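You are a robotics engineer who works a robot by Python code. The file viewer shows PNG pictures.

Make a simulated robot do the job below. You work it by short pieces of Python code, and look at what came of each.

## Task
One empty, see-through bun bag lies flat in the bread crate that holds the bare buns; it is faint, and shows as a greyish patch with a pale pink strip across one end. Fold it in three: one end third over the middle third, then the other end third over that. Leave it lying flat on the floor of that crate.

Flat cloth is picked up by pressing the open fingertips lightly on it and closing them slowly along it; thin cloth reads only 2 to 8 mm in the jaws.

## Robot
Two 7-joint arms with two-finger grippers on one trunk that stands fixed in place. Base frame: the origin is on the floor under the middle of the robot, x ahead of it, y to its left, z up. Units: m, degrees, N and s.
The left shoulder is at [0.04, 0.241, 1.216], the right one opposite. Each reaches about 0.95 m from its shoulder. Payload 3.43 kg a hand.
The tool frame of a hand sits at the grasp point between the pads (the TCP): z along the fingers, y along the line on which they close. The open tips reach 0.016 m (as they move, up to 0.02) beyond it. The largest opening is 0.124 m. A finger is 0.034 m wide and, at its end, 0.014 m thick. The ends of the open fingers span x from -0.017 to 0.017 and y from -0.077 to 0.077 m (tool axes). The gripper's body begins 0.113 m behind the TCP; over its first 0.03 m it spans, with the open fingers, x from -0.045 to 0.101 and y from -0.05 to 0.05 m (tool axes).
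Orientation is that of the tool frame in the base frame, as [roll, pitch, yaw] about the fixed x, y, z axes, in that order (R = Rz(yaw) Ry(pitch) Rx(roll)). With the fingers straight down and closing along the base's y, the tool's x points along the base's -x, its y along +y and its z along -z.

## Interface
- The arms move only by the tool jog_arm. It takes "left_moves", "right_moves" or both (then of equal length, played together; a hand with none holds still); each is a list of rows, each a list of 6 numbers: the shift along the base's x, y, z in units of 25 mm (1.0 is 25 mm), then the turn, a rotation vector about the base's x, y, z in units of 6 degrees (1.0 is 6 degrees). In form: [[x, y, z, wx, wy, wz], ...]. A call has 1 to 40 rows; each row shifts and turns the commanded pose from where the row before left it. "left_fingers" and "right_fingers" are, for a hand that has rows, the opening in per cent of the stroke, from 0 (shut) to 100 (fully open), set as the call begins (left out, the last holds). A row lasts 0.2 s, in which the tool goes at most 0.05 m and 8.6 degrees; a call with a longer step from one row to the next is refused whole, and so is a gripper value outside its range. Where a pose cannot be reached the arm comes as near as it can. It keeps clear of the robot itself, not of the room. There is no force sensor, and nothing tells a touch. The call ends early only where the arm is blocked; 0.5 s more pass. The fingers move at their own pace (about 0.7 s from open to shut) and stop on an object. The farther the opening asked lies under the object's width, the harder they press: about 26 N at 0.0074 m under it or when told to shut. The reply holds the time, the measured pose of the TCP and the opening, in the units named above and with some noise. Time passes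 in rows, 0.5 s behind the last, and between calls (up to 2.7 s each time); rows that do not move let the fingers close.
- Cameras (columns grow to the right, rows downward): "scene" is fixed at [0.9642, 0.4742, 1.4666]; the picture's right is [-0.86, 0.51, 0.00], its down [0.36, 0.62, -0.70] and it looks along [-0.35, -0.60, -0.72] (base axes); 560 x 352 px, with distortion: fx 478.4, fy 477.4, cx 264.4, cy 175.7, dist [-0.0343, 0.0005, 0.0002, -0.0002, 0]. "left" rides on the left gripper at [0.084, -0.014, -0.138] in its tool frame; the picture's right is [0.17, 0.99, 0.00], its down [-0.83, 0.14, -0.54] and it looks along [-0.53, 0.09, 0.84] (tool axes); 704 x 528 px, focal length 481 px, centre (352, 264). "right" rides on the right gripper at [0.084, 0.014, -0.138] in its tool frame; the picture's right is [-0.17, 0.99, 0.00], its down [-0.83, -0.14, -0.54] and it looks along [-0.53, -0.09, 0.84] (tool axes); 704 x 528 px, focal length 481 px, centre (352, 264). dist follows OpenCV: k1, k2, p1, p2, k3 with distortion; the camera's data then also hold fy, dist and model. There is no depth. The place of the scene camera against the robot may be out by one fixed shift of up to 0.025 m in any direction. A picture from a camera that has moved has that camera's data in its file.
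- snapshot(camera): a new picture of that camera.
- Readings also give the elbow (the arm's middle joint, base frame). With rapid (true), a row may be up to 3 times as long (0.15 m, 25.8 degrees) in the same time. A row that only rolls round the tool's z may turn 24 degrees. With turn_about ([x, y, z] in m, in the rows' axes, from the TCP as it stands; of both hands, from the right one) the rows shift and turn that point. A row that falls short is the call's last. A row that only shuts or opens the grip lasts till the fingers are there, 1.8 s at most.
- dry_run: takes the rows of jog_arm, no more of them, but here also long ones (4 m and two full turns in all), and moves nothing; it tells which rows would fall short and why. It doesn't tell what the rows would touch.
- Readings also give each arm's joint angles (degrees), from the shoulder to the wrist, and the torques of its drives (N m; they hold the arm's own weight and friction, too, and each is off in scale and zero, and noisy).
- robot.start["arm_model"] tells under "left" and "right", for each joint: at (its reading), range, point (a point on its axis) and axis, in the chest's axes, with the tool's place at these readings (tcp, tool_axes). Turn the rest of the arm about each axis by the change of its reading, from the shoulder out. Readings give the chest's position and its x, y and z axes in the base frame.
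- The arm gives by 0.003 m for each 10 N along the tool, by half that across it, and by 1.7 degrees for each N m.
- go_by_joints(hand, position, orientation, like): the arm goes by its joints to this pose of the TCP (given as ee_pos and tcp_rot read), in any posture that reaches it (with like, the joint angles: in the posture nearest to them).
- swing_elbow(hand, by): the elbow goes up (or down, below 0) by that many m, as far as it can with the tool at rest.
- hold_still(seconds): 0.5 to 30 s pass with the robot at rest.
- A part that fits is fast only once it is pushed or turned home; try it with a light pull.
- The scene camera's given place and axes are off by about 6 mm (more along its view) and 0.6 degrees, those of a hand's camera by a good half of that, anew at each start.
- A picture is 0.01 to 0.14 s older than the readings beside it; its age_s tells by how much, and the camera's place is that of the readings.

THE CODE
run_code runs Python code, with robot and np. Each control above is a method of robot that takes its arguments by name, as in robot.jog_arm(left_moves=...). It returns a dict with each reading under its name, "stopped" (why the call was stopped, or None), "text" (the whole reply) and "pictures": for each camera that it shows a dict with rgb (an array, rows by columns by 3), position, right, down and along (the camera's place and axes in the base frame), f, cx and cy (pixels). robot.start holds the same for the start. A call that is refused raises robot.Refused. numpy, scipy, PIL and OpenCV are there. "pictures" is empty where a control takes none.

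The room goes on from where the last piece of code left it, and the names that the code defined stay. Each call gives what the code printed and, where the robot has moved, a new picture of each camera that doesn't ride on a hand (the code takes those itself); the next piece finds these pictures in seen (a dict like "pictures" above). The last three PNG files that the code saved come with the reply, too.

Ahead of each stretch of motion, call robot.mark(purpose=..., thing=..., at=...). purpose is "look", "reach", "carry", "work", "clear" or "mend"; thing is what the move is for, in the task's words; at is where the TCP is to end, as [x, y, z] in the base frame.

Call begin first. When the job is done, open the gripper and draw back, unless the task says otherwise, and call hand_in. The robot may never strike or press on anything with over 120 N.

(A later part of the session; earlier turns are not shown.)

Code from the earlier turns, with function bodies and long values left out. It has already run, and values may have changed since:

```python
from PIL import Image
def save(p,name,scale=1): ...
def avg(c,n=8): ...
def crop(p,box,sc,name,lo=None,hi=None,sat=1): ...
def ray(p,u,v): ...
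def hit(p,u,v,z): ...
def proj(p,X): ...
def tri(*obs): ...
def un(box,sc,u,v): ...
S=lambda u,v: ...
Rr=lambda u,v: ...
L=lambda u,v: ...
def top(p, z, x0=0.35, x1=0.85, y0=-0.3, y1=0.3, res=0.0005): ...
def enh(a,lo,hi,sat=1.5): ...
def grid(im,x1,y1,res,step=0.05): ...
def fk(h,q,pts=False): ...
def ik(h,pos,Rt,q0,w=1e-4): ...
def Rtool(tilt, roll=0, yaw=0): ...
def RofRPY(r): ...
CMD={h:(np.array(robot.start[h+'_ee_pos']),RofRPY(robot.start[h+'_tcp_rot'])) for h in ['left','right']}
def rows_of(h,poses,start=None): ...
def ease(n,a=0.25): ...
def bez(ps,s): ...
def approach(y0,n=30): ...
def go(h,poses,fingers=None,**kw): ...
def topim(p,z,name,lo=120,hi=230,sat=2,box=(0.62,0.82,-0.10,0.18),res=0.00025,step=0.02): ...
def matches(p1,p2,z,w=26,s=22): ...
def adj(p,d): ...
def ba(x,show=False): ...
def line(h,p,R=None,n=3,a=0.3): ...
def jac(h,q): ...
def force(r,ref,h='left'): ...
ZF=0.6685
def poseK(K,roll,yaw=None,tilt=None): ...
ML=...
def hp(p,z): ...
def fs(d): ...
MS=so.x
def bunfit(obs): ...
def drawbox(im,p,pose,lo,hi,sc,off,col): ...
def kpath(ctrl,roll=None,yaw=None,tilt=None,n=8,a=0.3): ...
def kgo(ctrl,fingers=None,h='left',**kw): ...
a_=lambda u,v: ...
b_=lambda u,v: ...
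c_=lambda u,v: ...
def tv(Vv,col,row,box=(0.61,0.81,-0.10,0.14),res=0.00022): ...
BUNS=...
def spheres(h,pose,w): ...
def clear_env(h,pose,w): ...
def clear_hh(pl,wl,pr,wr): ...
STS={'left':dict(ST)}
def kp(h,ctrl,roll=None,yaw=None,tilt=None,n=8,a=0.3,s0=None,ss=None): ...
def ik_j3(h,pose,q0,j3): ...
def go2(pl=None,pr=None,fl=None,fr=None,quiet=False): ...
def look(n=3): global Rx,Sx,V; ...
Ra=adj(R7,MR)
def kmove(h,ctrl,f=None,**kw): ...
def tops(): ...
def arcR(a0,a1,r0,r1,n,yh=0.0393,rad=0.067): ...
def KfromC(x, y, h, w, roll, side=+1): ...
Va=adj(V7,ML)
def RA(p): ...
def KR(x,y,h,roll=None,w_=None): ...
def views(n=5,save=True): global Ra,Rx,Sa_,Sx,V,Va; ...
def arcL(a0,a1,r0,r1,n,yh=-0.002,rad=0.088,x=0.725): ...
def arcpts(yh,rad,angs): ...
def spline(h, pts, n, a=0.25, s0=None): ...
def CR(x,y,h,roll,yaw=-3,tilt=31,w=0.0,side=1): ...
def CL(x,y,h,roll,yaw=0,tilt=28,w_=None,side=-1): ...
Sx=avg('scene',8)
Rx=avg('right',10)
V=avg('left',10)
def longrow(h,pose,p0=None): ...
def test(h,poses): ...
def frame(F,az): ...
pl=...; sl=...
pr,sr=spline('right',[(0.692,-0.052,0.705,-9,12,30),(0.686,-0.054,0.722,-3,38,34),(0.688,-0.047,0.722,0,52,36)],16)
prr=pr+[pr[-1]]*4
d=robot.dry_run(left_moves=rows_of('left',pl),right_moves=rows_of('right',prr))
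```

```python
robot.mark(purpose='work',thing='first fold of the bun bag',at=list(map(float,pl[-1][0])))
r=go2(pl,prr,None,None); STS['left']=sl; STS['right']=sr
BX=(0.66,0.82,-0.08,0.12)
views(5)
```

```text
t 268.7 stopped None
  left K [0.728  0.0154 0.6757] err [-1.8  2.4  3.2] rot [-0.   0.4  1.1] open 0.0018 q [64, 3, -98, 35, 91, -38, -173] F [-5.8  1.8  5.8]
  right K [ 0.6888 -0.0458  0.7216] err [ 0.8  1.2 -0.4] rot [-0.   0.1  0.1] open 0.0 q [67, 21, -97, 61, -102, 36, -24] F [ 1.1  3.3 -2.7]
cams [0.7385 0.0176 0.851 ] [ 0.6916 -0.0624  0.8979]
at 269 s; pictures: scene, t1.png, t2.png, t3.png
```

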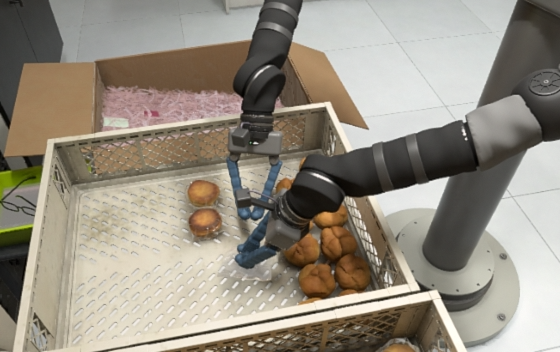

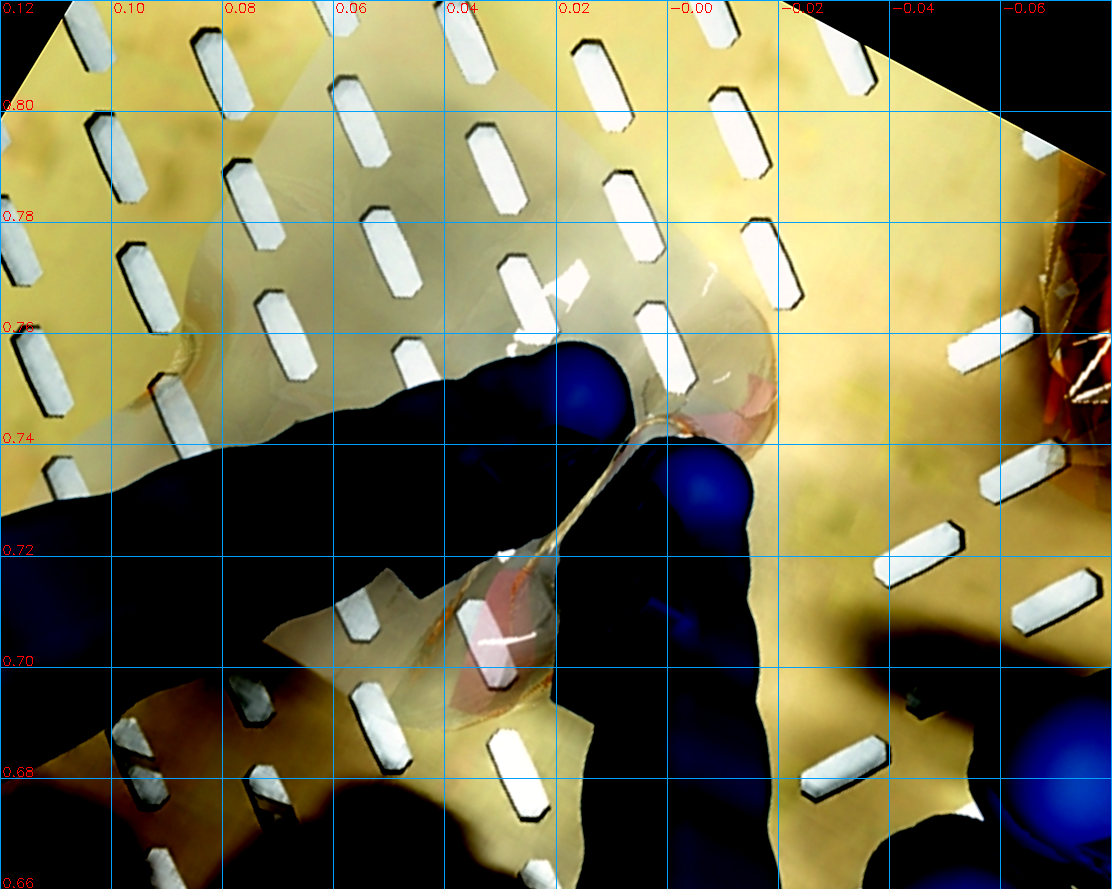

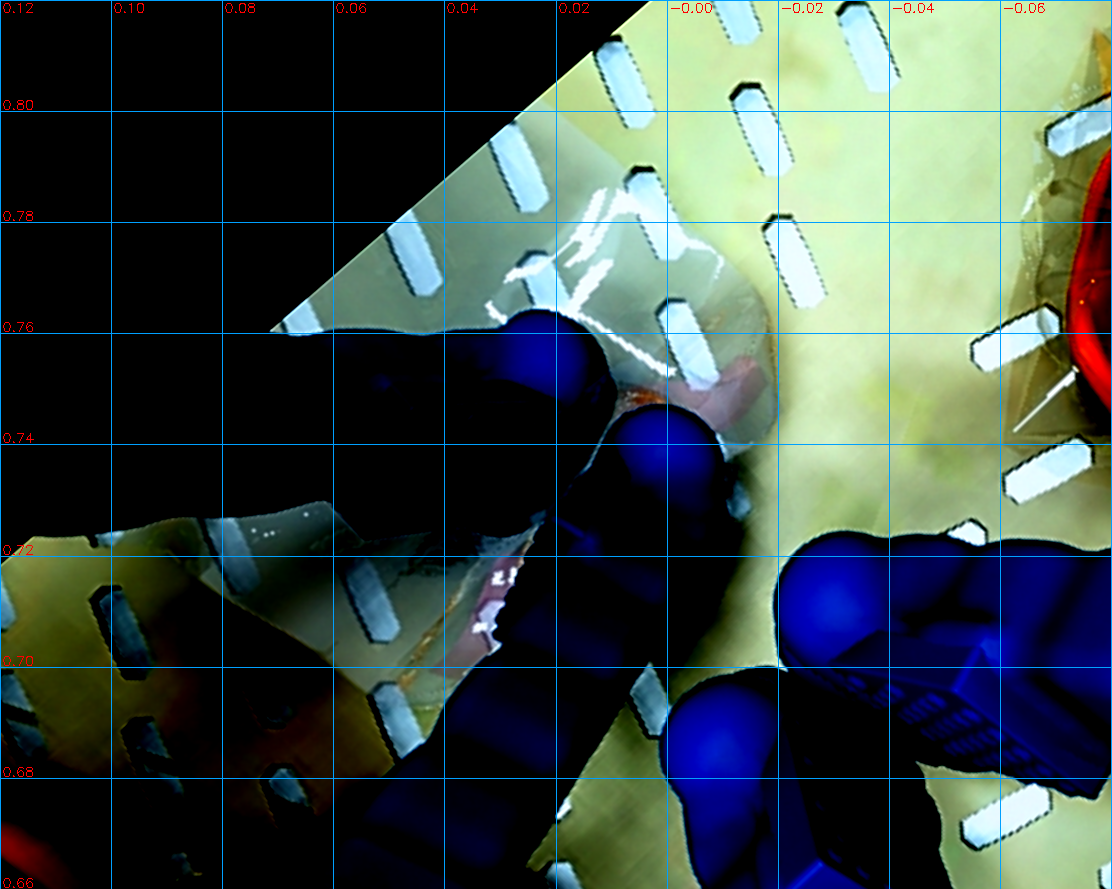

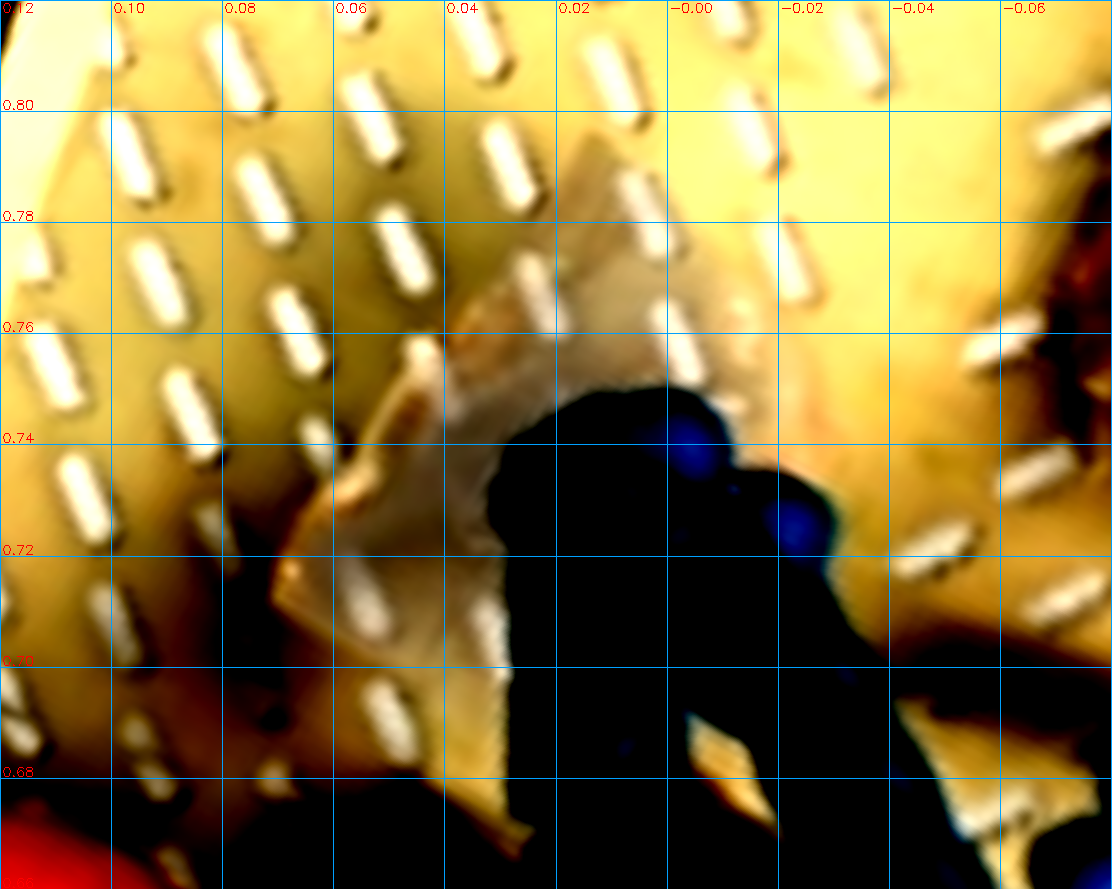

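```python
w=0.011
pl,sl=spline('left',[(0.7295,0.014,0.680,-2,-38,31),(0.728,0.016,0.705,-1,-35,31),(0.729,0.030,0.735,2,-27,30),(0.735,0.088,0.745,10,-12,29)],14)
pl=[CMD['left']]*2+pl
print(min(clear_hh(a,w,CMD['right'],0.0) for a in pl), np.min([clear_env('left',p,w) for p in pl],axis=0))
d=robot.dry_run(left_moves=rows_of('left',pl)); print(d['text'])
ce=np.min([clear_env('left',p,w) for p in pl],axis=0)
if 'every row' in d['text'] and ce[0]>5 and ce[1]>0:
    robot.mark(purpose='clear',thing='first fold of the bun bag',at=list(map(float,pl[-1][0])))
    r=go2(pl,None,9,None,True); STS['left']=sl
    views(5)
```

```text
14 [41.  40.  -2.8]
every row is in reach
t 277.3 stopped None
  left K [0.7346 0.0895 0.7475] err [-0.4  1.6  2.5] rot [0.1 0.1 0.8] open 0.0116 q [72, 18, -100, 57, 85, -45, -130] F [-5.8 -0.   1.9]
cams [0.756  0.1282 0.9186] [ 0.6917 -0.0625  0.8979]
at 277 s; pictures: scene, t1.png, t2.png, t3.png
```

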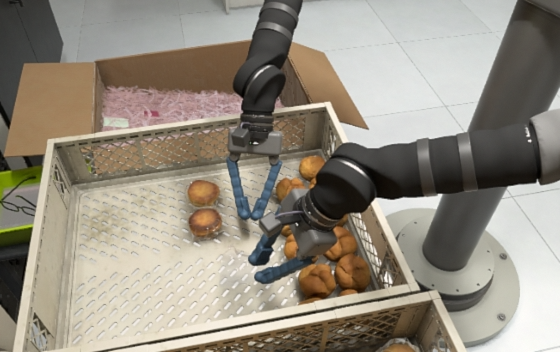

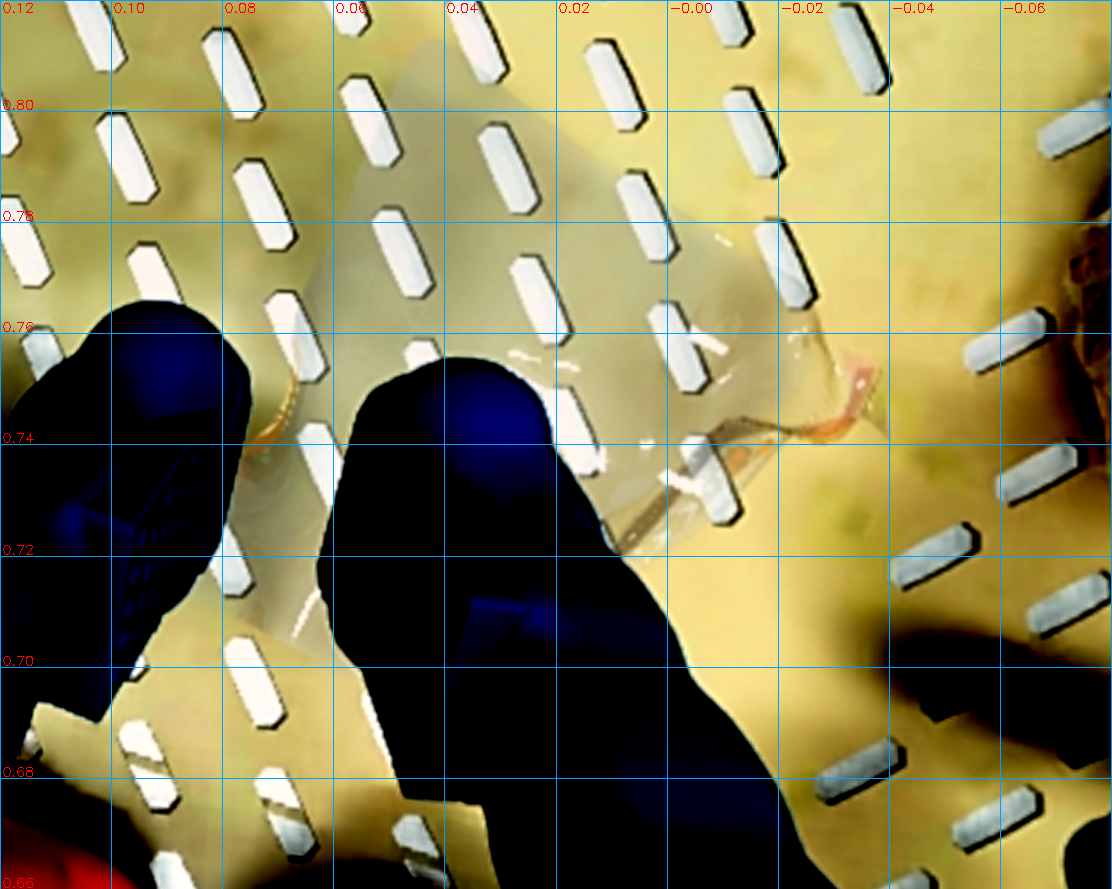

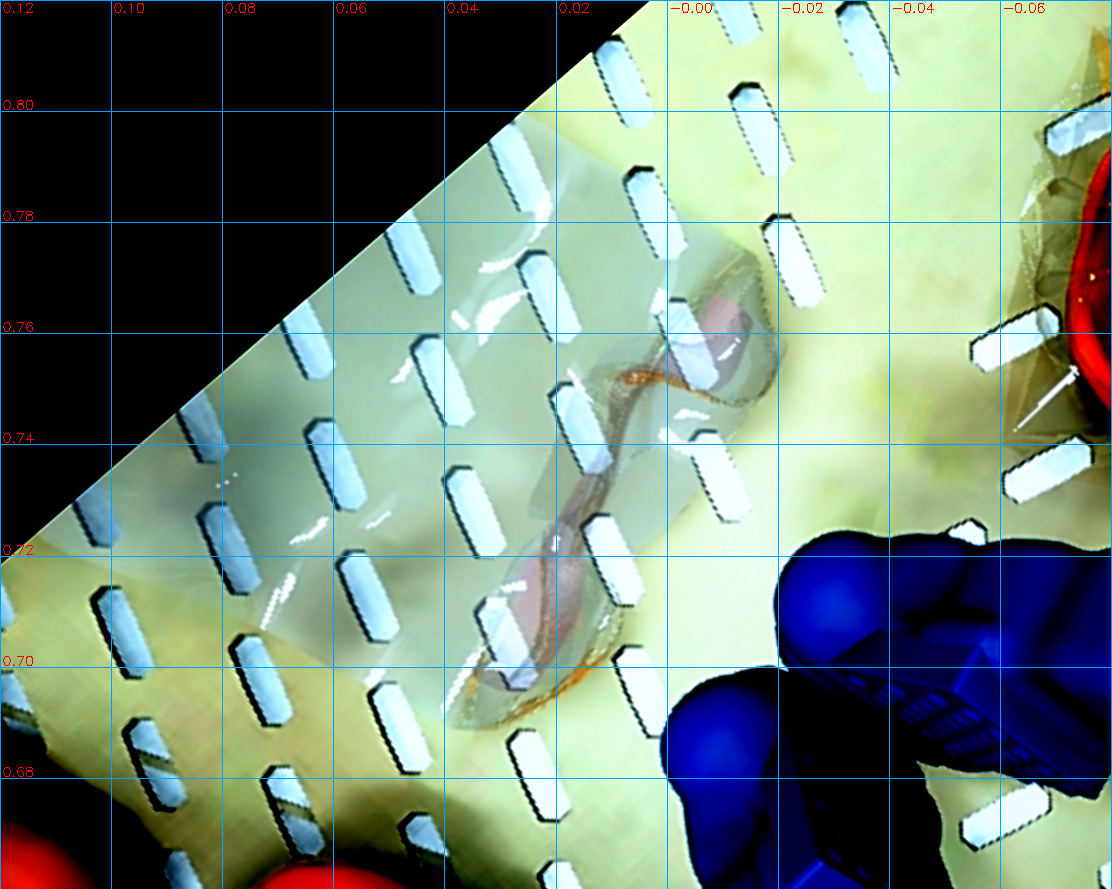

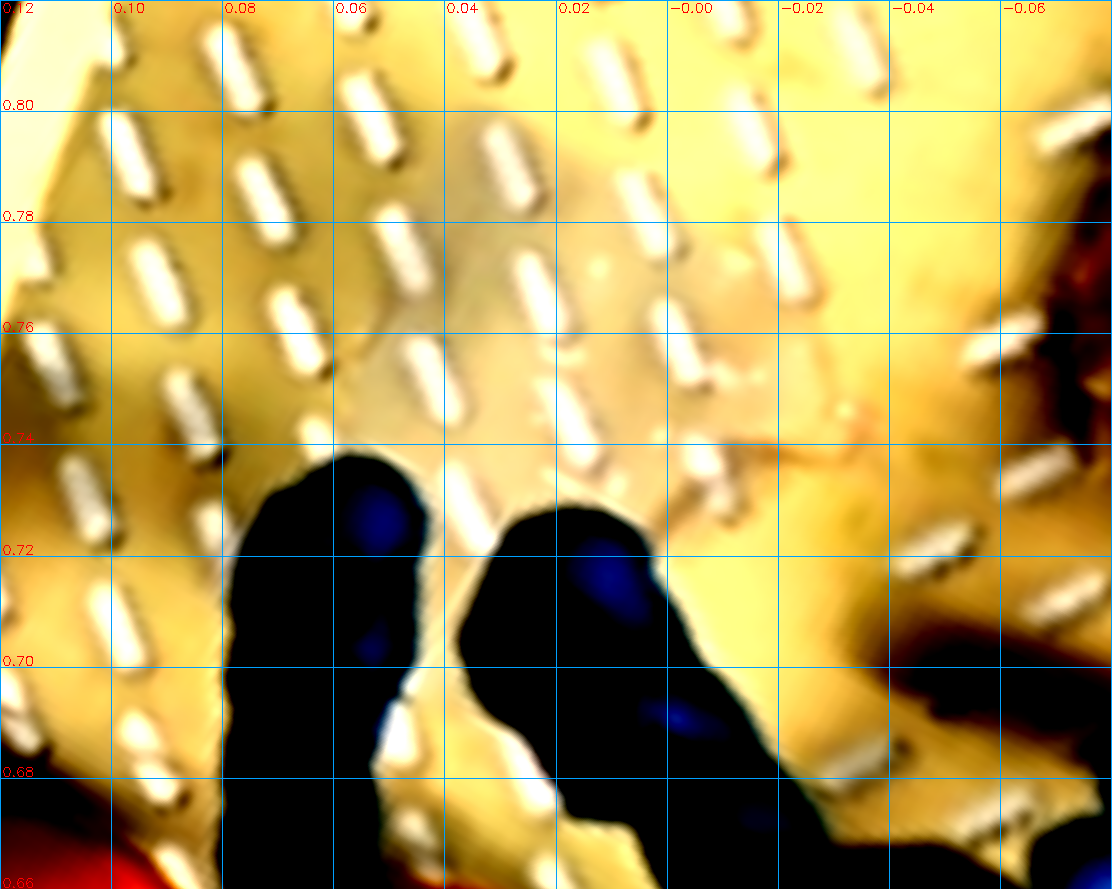

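```python
import cv2
from PIL import ImageDraw
def topuv(p,F,az,name,lo,hi,sat=2.5,ur=(-30,120),vr=(-80,80),res=0.15,z=None):
    F_,u,v=frame(F,az); z=ZF if z is None else z
    us=np.arange(ur[1],ur[0],-res); vs=np.arange(vr[0],vr[1],res); U,Vv=np.meshgrid(us,vs,indexing='ij')
    P=np.stack([F_[0]+(U*u[0]+Vv*v[0])/1000,F_[1]+(U*u[1]+Vv*v[1])/1000,np.full(U.shape,z)],-1)
    q=np.asarray(proj(p,P.reshape(-1,3))).reshape(U.shape+(2,)).astype(np.float32)
    t=cv2.remap(np.asarray(p['rgb']).astype(np.float32),q[...,0],q[...,1],cv2.INTER_CUBIC)
    im=Image.fromarray(enh(t,lo,hi,sat)); d=ImageDraw.Draw(im)
    for a in range(-200,200,20):
        if ur[0]<a<ur[1]: yy=(ur[1]-a)/res; d.line([(0,yy),(im.size[0],yy)],fill=(0,160,255)); d.text((2,yy+1),'u%d'%a,fill=(255,0,0))
        if vr[0]<a<vr[1]: xx=(a-vr[0])/res; d.line([(xx,0),(xx,im.size[1])],fill=(0,160,255)); d.text((xx+2,2),'v%d'%a,fill=(255,0,0))
    im.save(name)
def touv(P): 
    F_,u,v=frame(FF,AZ); d=np.array(P[:2])-F_; return np.round([d@u*1000,d@v*1000,(P[2]-ZF)*1000],1)
def views2(n=5,new=True,ur=(-30,120),vr=(-80,80),res=0.15):
    global V,Rx,Sx,Va,Ra,Sa_
    if new: V=avg('left',n);Rx=avg('right',n);Sx=avg('scene',n); Va,Ra,Sa_=adj(V,ML),RA(Rx),adj(Sx,MS)
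    topuv(Va,FF,AZ,'t1.png',110,240,ur=ur,vr=vr,res=res); topuv(Ra,FF,AZ,'t2.png',130,255,ur=ur,vr=vr,res=res); topuv(Sa_,FF,AZ,'t3.png',110,235,ur=ur,vr=vr,res=res)
    print('cams uvh L',touv(Va['position']),'R',touv(Ra['position']),'S',touv(Sa_['position']))
FF=(0.725,0.001); AZ=57
views2(new=False)
```

```text
cams uvh L [123.6 -43.3 250.1] R [-71.4   6.6 229.4] S [531.5 -67.9 785. ]
at 277 s; pictures: t1.png, t2.png, t3.png
```

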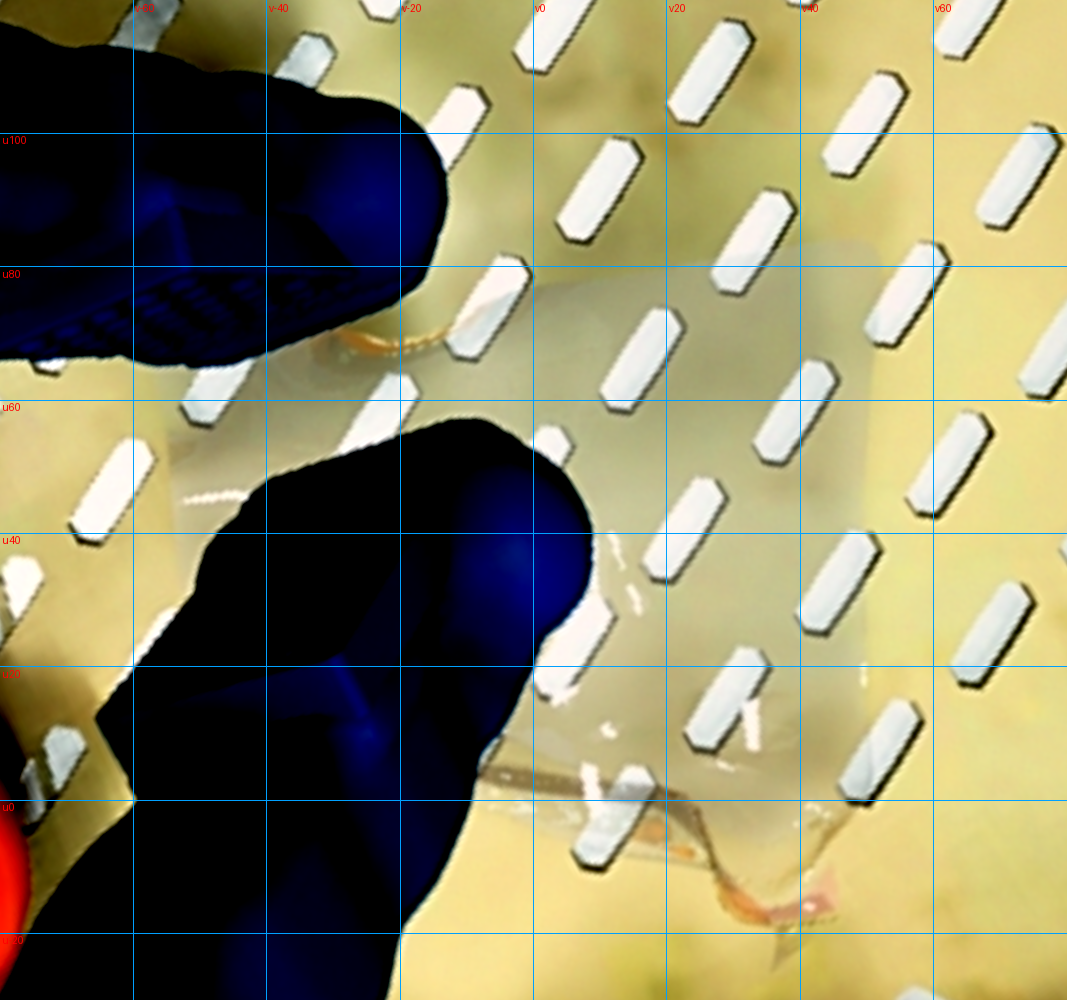

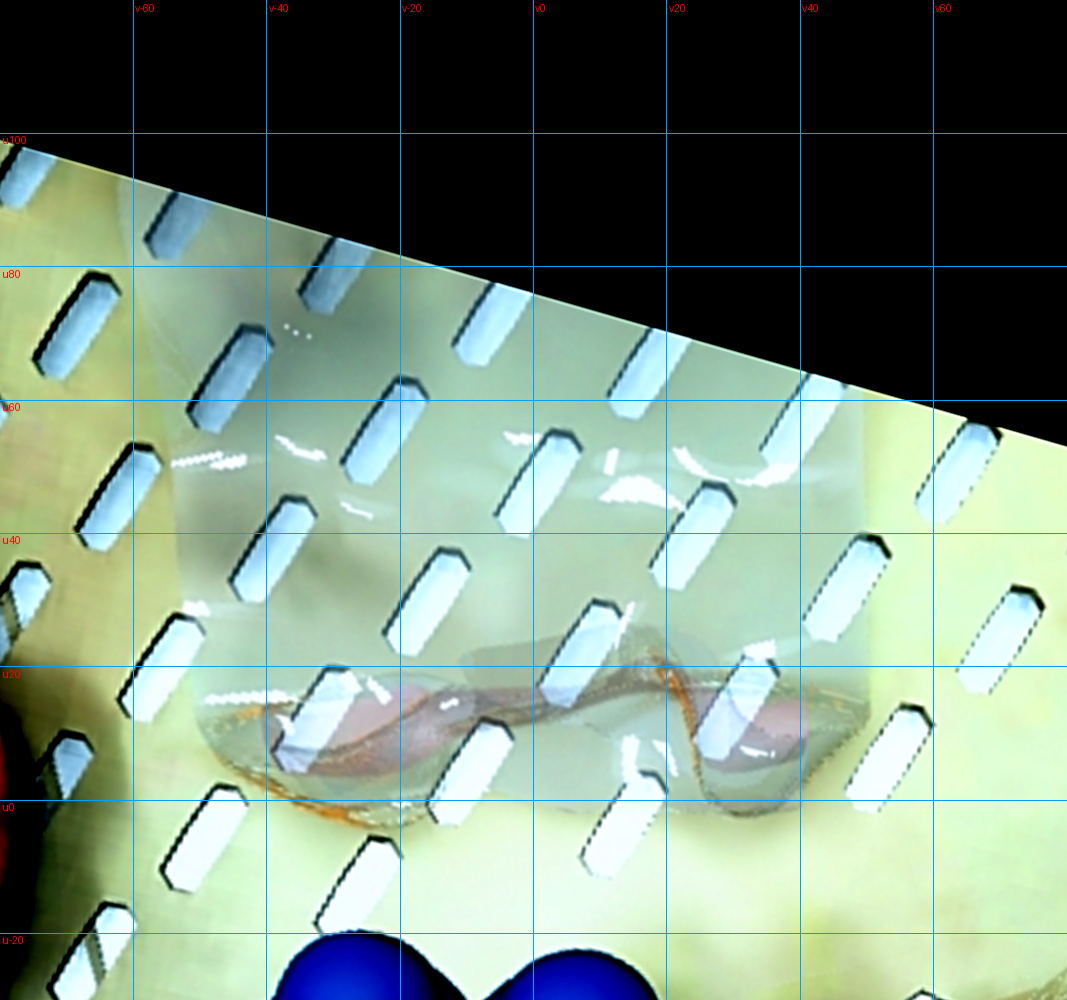

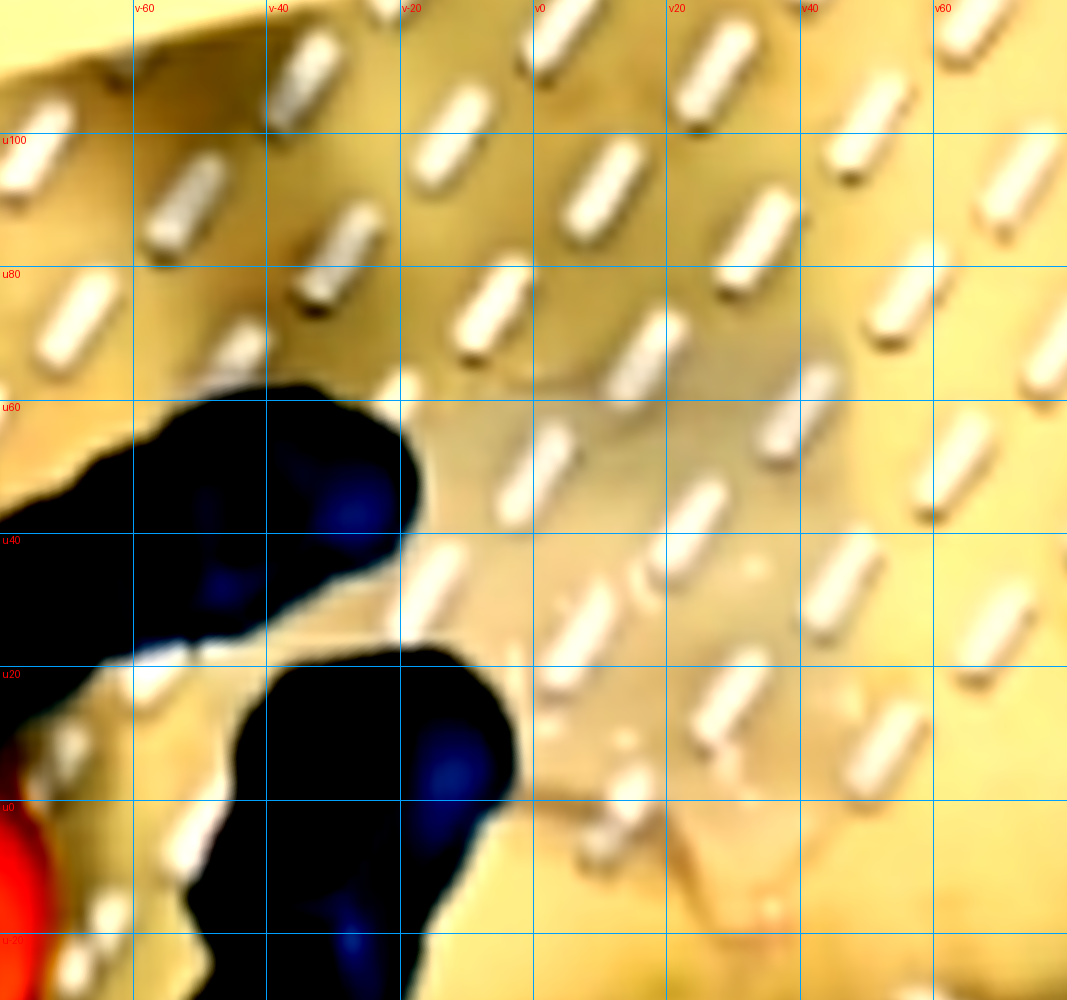

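```python
def UV(u_,v_):
    F_,u,v=frame(FF,AZ); return F_+u*u_/1000+v*v_/1000
def RU(u_,v_,h,tilt=36,w_=0.0,az=None,roll=0):
    c=UV(u_,v_); ext=0.002*min(1,w_/0.04)-0.0008*(1-min(1,w_/0.04))
    return (c[0],c[1],ZF+h/1000+ext,roll,(AZ-2 if az is None else az),tilt)
w=0.040
def LU(u_,v_,h,roll=-1,yaw=-31,tilt=31,side=-1):
    c=UV(u_,v_); return CL(c[0],c[1],h,roll,yaw,tilt,None,side)
pl,sl=spline('left',[LU(49,-8,58,3,-25,30),LU(47,-3,35,-1,-30),LU(46,-2,12,-1,-31),LU(46,-2,5.3,-1,-31)],14)
pr,sr=spline('right',[RU(-45,3,35),RU(-30,3,17)],14)
pr2,sr2=spline('right',[RU(-15,3,15),RU(-3,3,13),RU(4,3,10.5),RU(5,3,7.5)],11,s0=sr)
print([clear_hh(a,w,b,0.0) for a,b in zip(pl,pr)],[clear_hh(pl[-1],w,b,0.0) for b in pr2],clear_hh(pl[-1],w,pr2[-1],0.085), np.min([clear_env('left',p,w) for p in pl],axis=0), np.min([clear_env('right',p,0.0) for p in pr+pr2],axis=0))
d=robot.dry_run(left_moves=rows_of('left',pl+[pl[-1]]*11),right_moves=rows_of('right',pr+pr2)); print(d['text'])
```

```text
[82, 80, 77, 73, 68, 64, 59, 55, 50, 46, 43, 40, 38, 38] [37, 34, 30, 26, 21, 17, 13, 9, 5, 4, 4] 22 [56. 39.  1.] [ 33.  125.    0.4]
left hand would fall short: row 12 (row 12: joint 7 at its end (1 is at the shoulder); short by 0.005 m and 0.0 degrees; another posture of the arm reaches the last pose)
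at 277 s; pictures: scene
```

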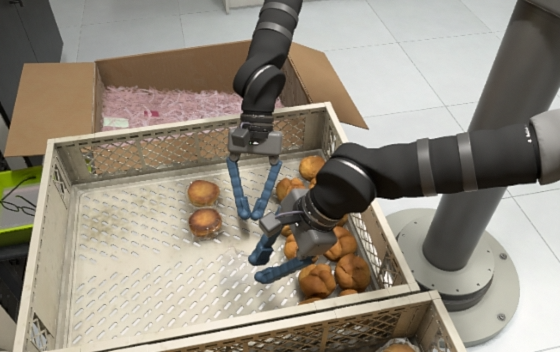

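```python
w=0.046
pl,sl=spline('left',[LU(50,-8,58,3,-16,31),LU(48,-4,35,-1,-19,33),LU(47,-3,12,-1,-20,33),LU(47,-3,5.3,-1,-20,33)],14)
hh=[clear_hh(a,w,b,0.0) for a,b in zip(pl,pr)]+[clear_hh(pl[-1],w,b,0.0) for b in pr2]; ce=np.min([clear_env('left',p,w) for p in pl],axis=0)
print(hh,clear_hh(pl[-1],w,pr2[-1],0.085),ce)
d=robot.dry_run(left_moves=rows_of('left',pl+[pl[-1]]*11),right_moves=rows_of('right',pr+pr2)); print(d['text'])
if 'every row' in d['text'] and ce[0]>5 and ce[1]>0 and min(hh)>=3:
    robot.mark(purpose='reach',thing='middle third of the bun bag',at=list(map(float,pl[-1][0])))
    r=go2(pl,pr,37,None); STS['left']=sl; STS['right']=sr
    views2(5)
```

```text
[80, 78, 75, 72, 68, 63, 59, 54, 50, 46, 42, 39, 38, 37, 36, 34, 30, 25, 21, 17, 12, 8, 5, 5, 4] 20 [52. 38.  1.]
every row is in reach
t 280.4 stopped None
  left K [0.7595 0.0713 0.6782] err [1.1 0.7 1.9] rot [-0.1  0.5  1.2] open 0.0456 q [65, 5, -100, 34, 80, -37, -146] F [-9.7  1.7  7.2]
  right K [ 0.7101 -0.0255  0.6842] err [-1.1  0.4 -0.5] rot [-0.1 -0.  -0.1] open 0.0 q [62, 11, -91, 41, -91, 39, -47] F [ 1.2  1.6 -1.7]
cams uvh L [ 89.5 -11.6 185.8] R [-42.2  13.5 192.8] S [531.5 -67.9 785. ]
at 281 s; pictures: scene, t1.png, t2.png, t3.png
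```

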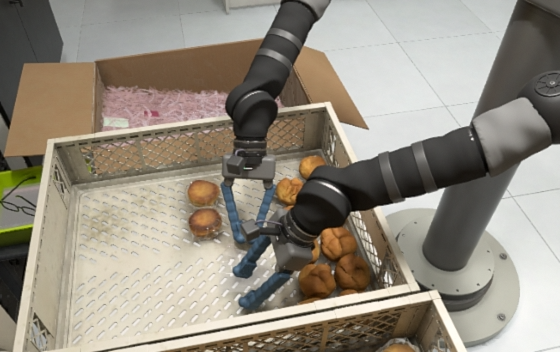

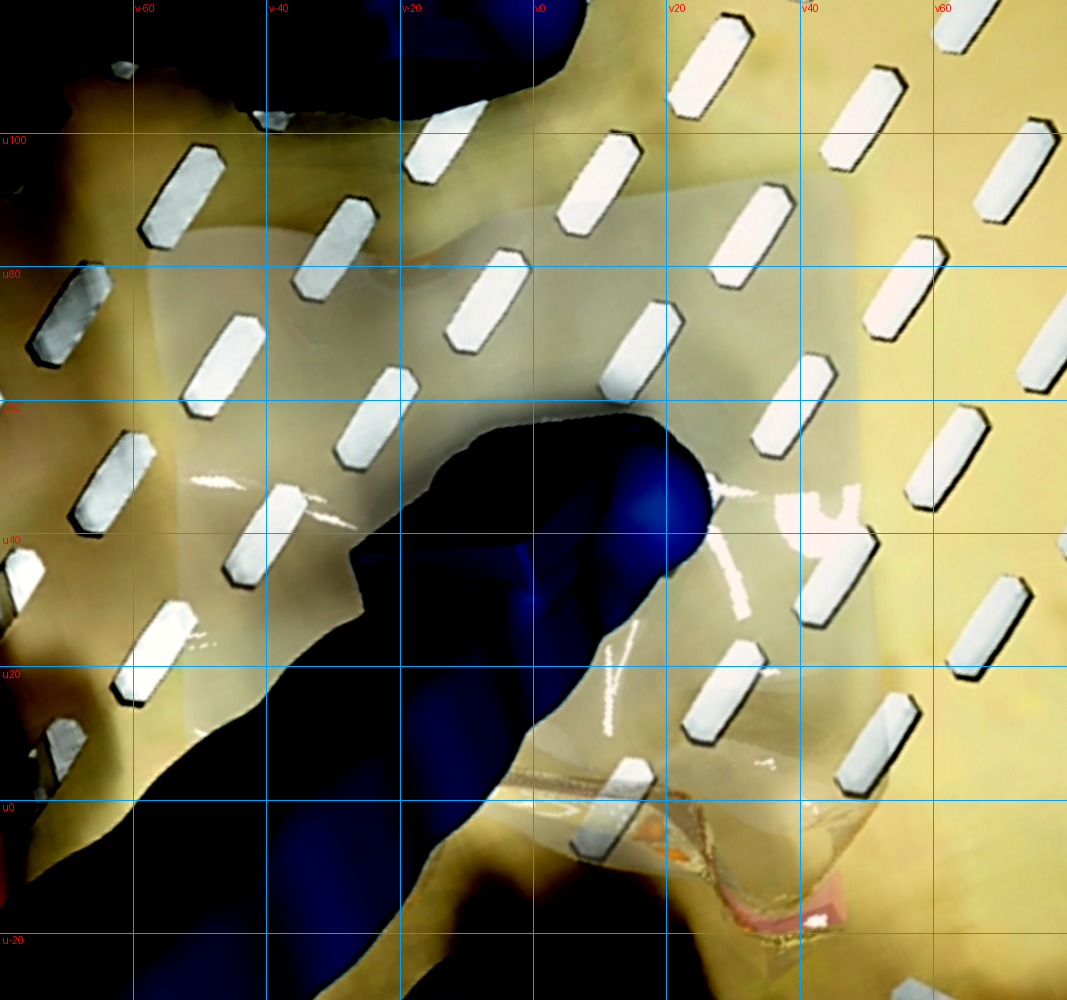

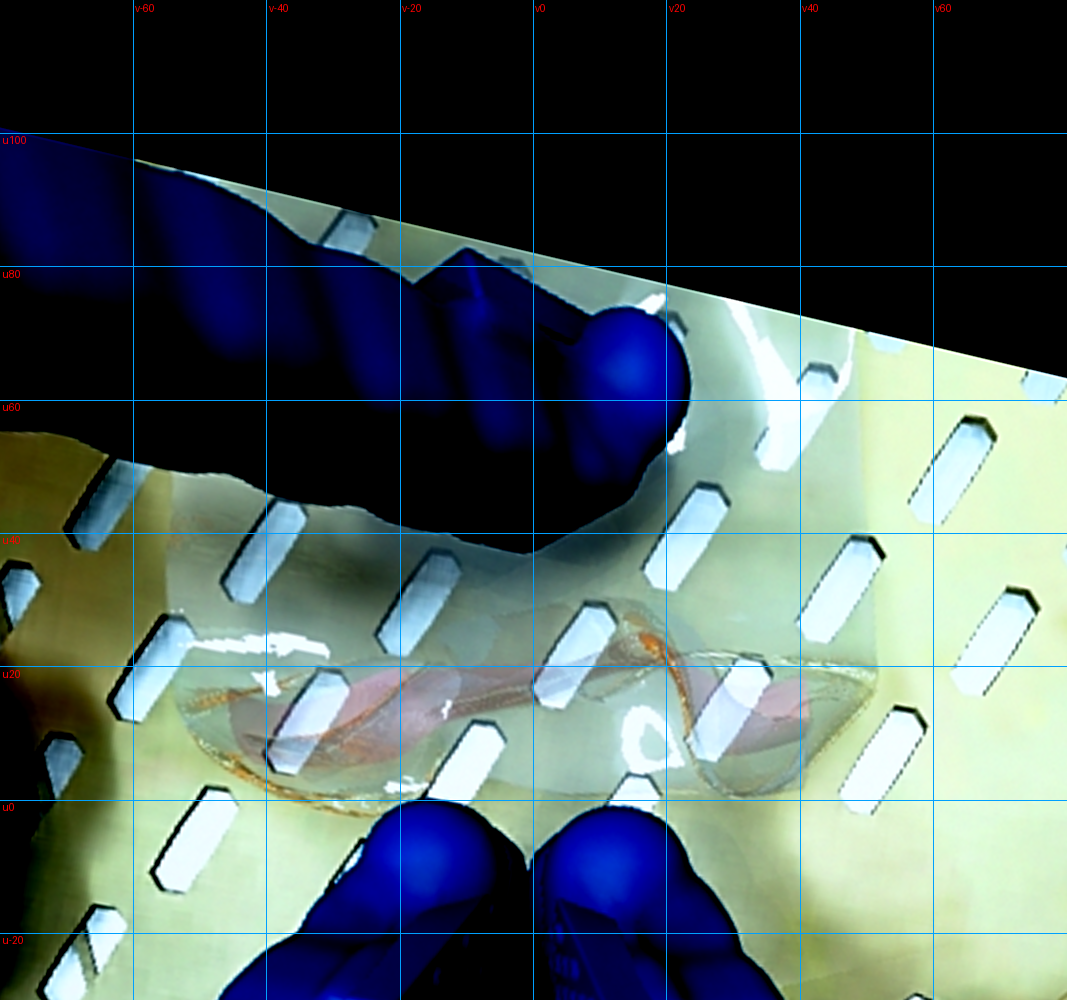

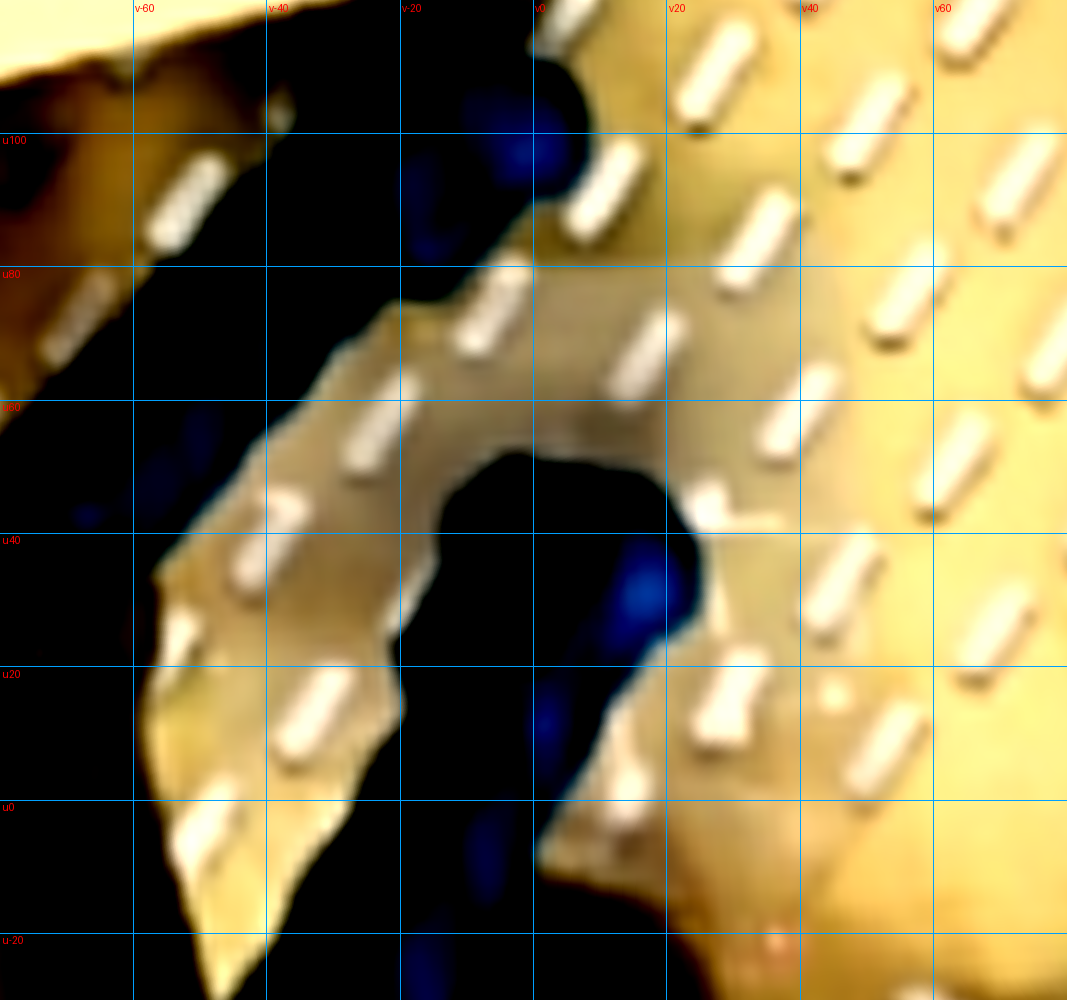

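```python
pr2,sr2=spline('right',[RU(-15,3,21),RU(-2,3,19),RU(5,3,13),RU(6,3,7.3)],12)
print([clear_hh(CMD['left'],w,b,0.0) for b in pr2])
robot.mark(purpose='work',thing='first fold of the bun bag',at=list(map(float,pr2[-1][0])))
r=go2(None,pr2,None,None); STS['right']=sr2
views2(5)
```

```text
[36, 34, 30, 26, 21, 16, 11, 7, 4, 4, 3, 3]
t 284.5 stopped None
  left K [0.7596 0.0716 0.6782] err [1.2 1.  1.9] rot [-0.1  0.3  1.1] open 0.0456 q [65, 5, -101, 34, 80, -37, -146] F [-8.   1.2  6.2]
  right K [0.7288 0.0048 0.675 ] err [-2.   0.5  0. ] rot [-0.1 -0.  -0.1] open 0.0 q [64, -6, -114, 12, -49, 41, -72] F [ 4.   4.3 -6.9]
cams uvh L [ 89.6 -11.5 185.8] R [ -5.8  11.8 184. ] S [531.5 -67.9 785. ]
at 285 s; pictures: scene, t1.png, t2.png, t3.png
```

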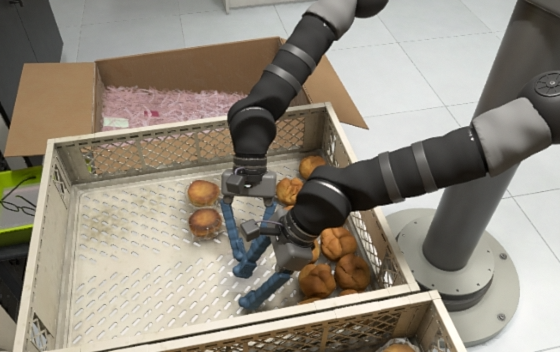

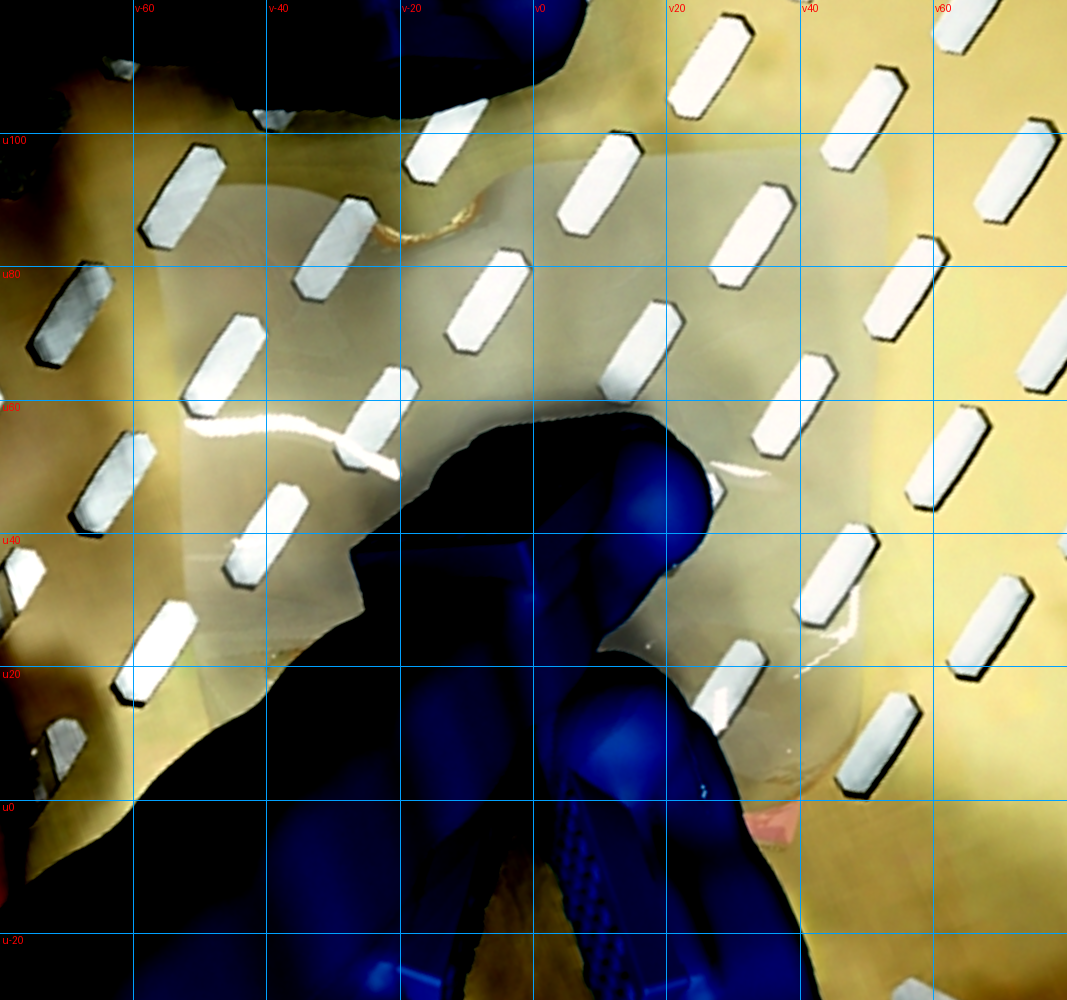

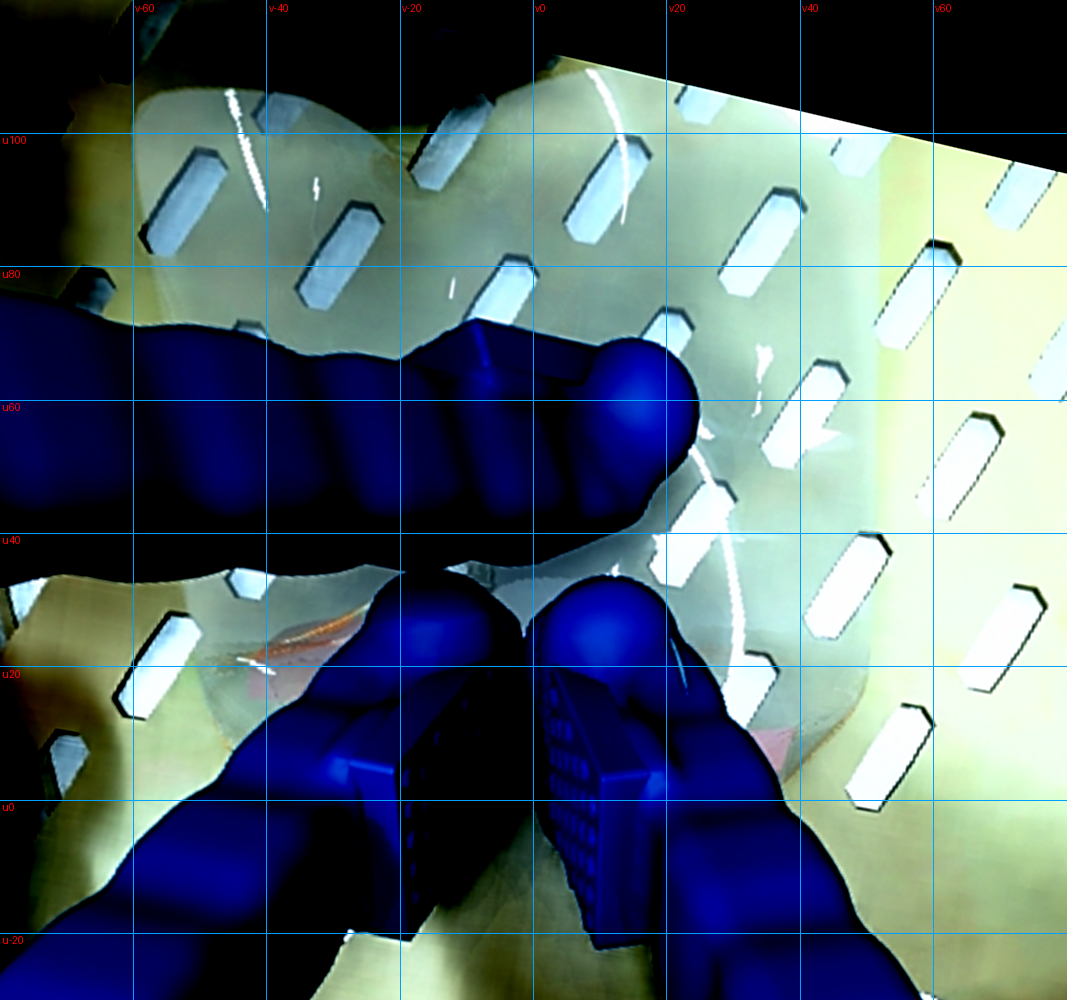

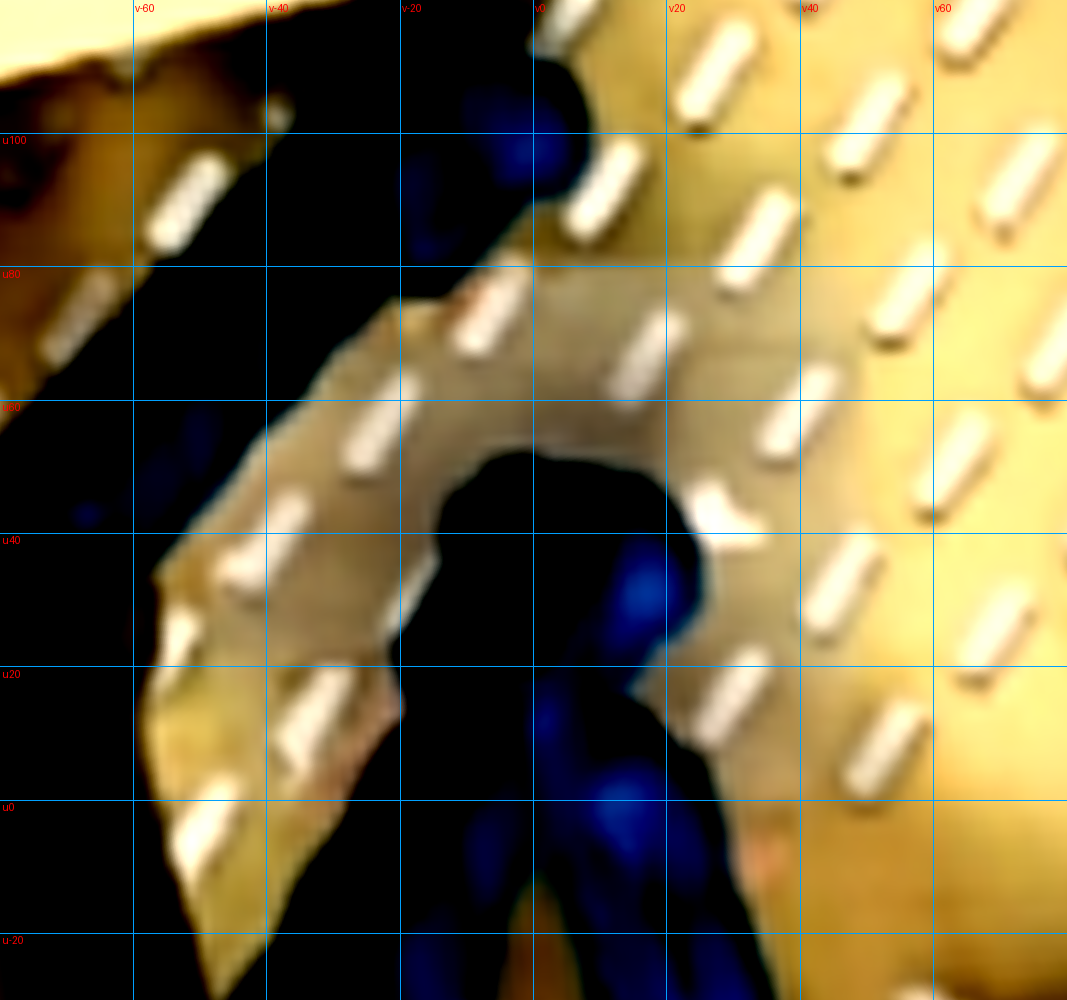

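```python
pl,sl=spline('left',[LU(47,-3,4.0,-1.5,-20,33)],3)
pr,sr=spline('right',[RU(7,3,7.8,38,0.034)],3)
print(clear_hh(pl[-1],w,pr[-1],0.034),clear_hh(pl[-1],w,pr[-1],0.0))
robot.mark(purpose='work',thing='first fold of the bun bag',at=list(map(float,pr[-1][0])))
r=go2(pl,pr,None,27); STS['right']=sr; STS['left']=sl
views2(5,ur=(-30,110),vr=(-75,75),res=0.14)
```

```text
3 2
t 285.8 stopped None
  left K [0.7581 0.0723 0.679 ] err [-0.3  1.7  3.7] rot [-0.2  0.3  1.3] open 0.0456 q [65, 6, -101, 35, 78, -37, -144] F [-8.   1.   5.9]
  right K [0.733  0.0065 0.6772] err [ 1.7  1.3 -0.7] rot [-0.1  0.1 -0.3] open 0.0328 q [64, -4, -112, 15, -48, 39, -72] F [ 3.3  3.9 -6. ]
cams uvh L [ 87.9 -13.  186. ] R [-10.8  15.7 185.4] S [531.5 -67.9 785. ]
at 286 s; pictures: scene, t1.png, t2.png, t3.png
```

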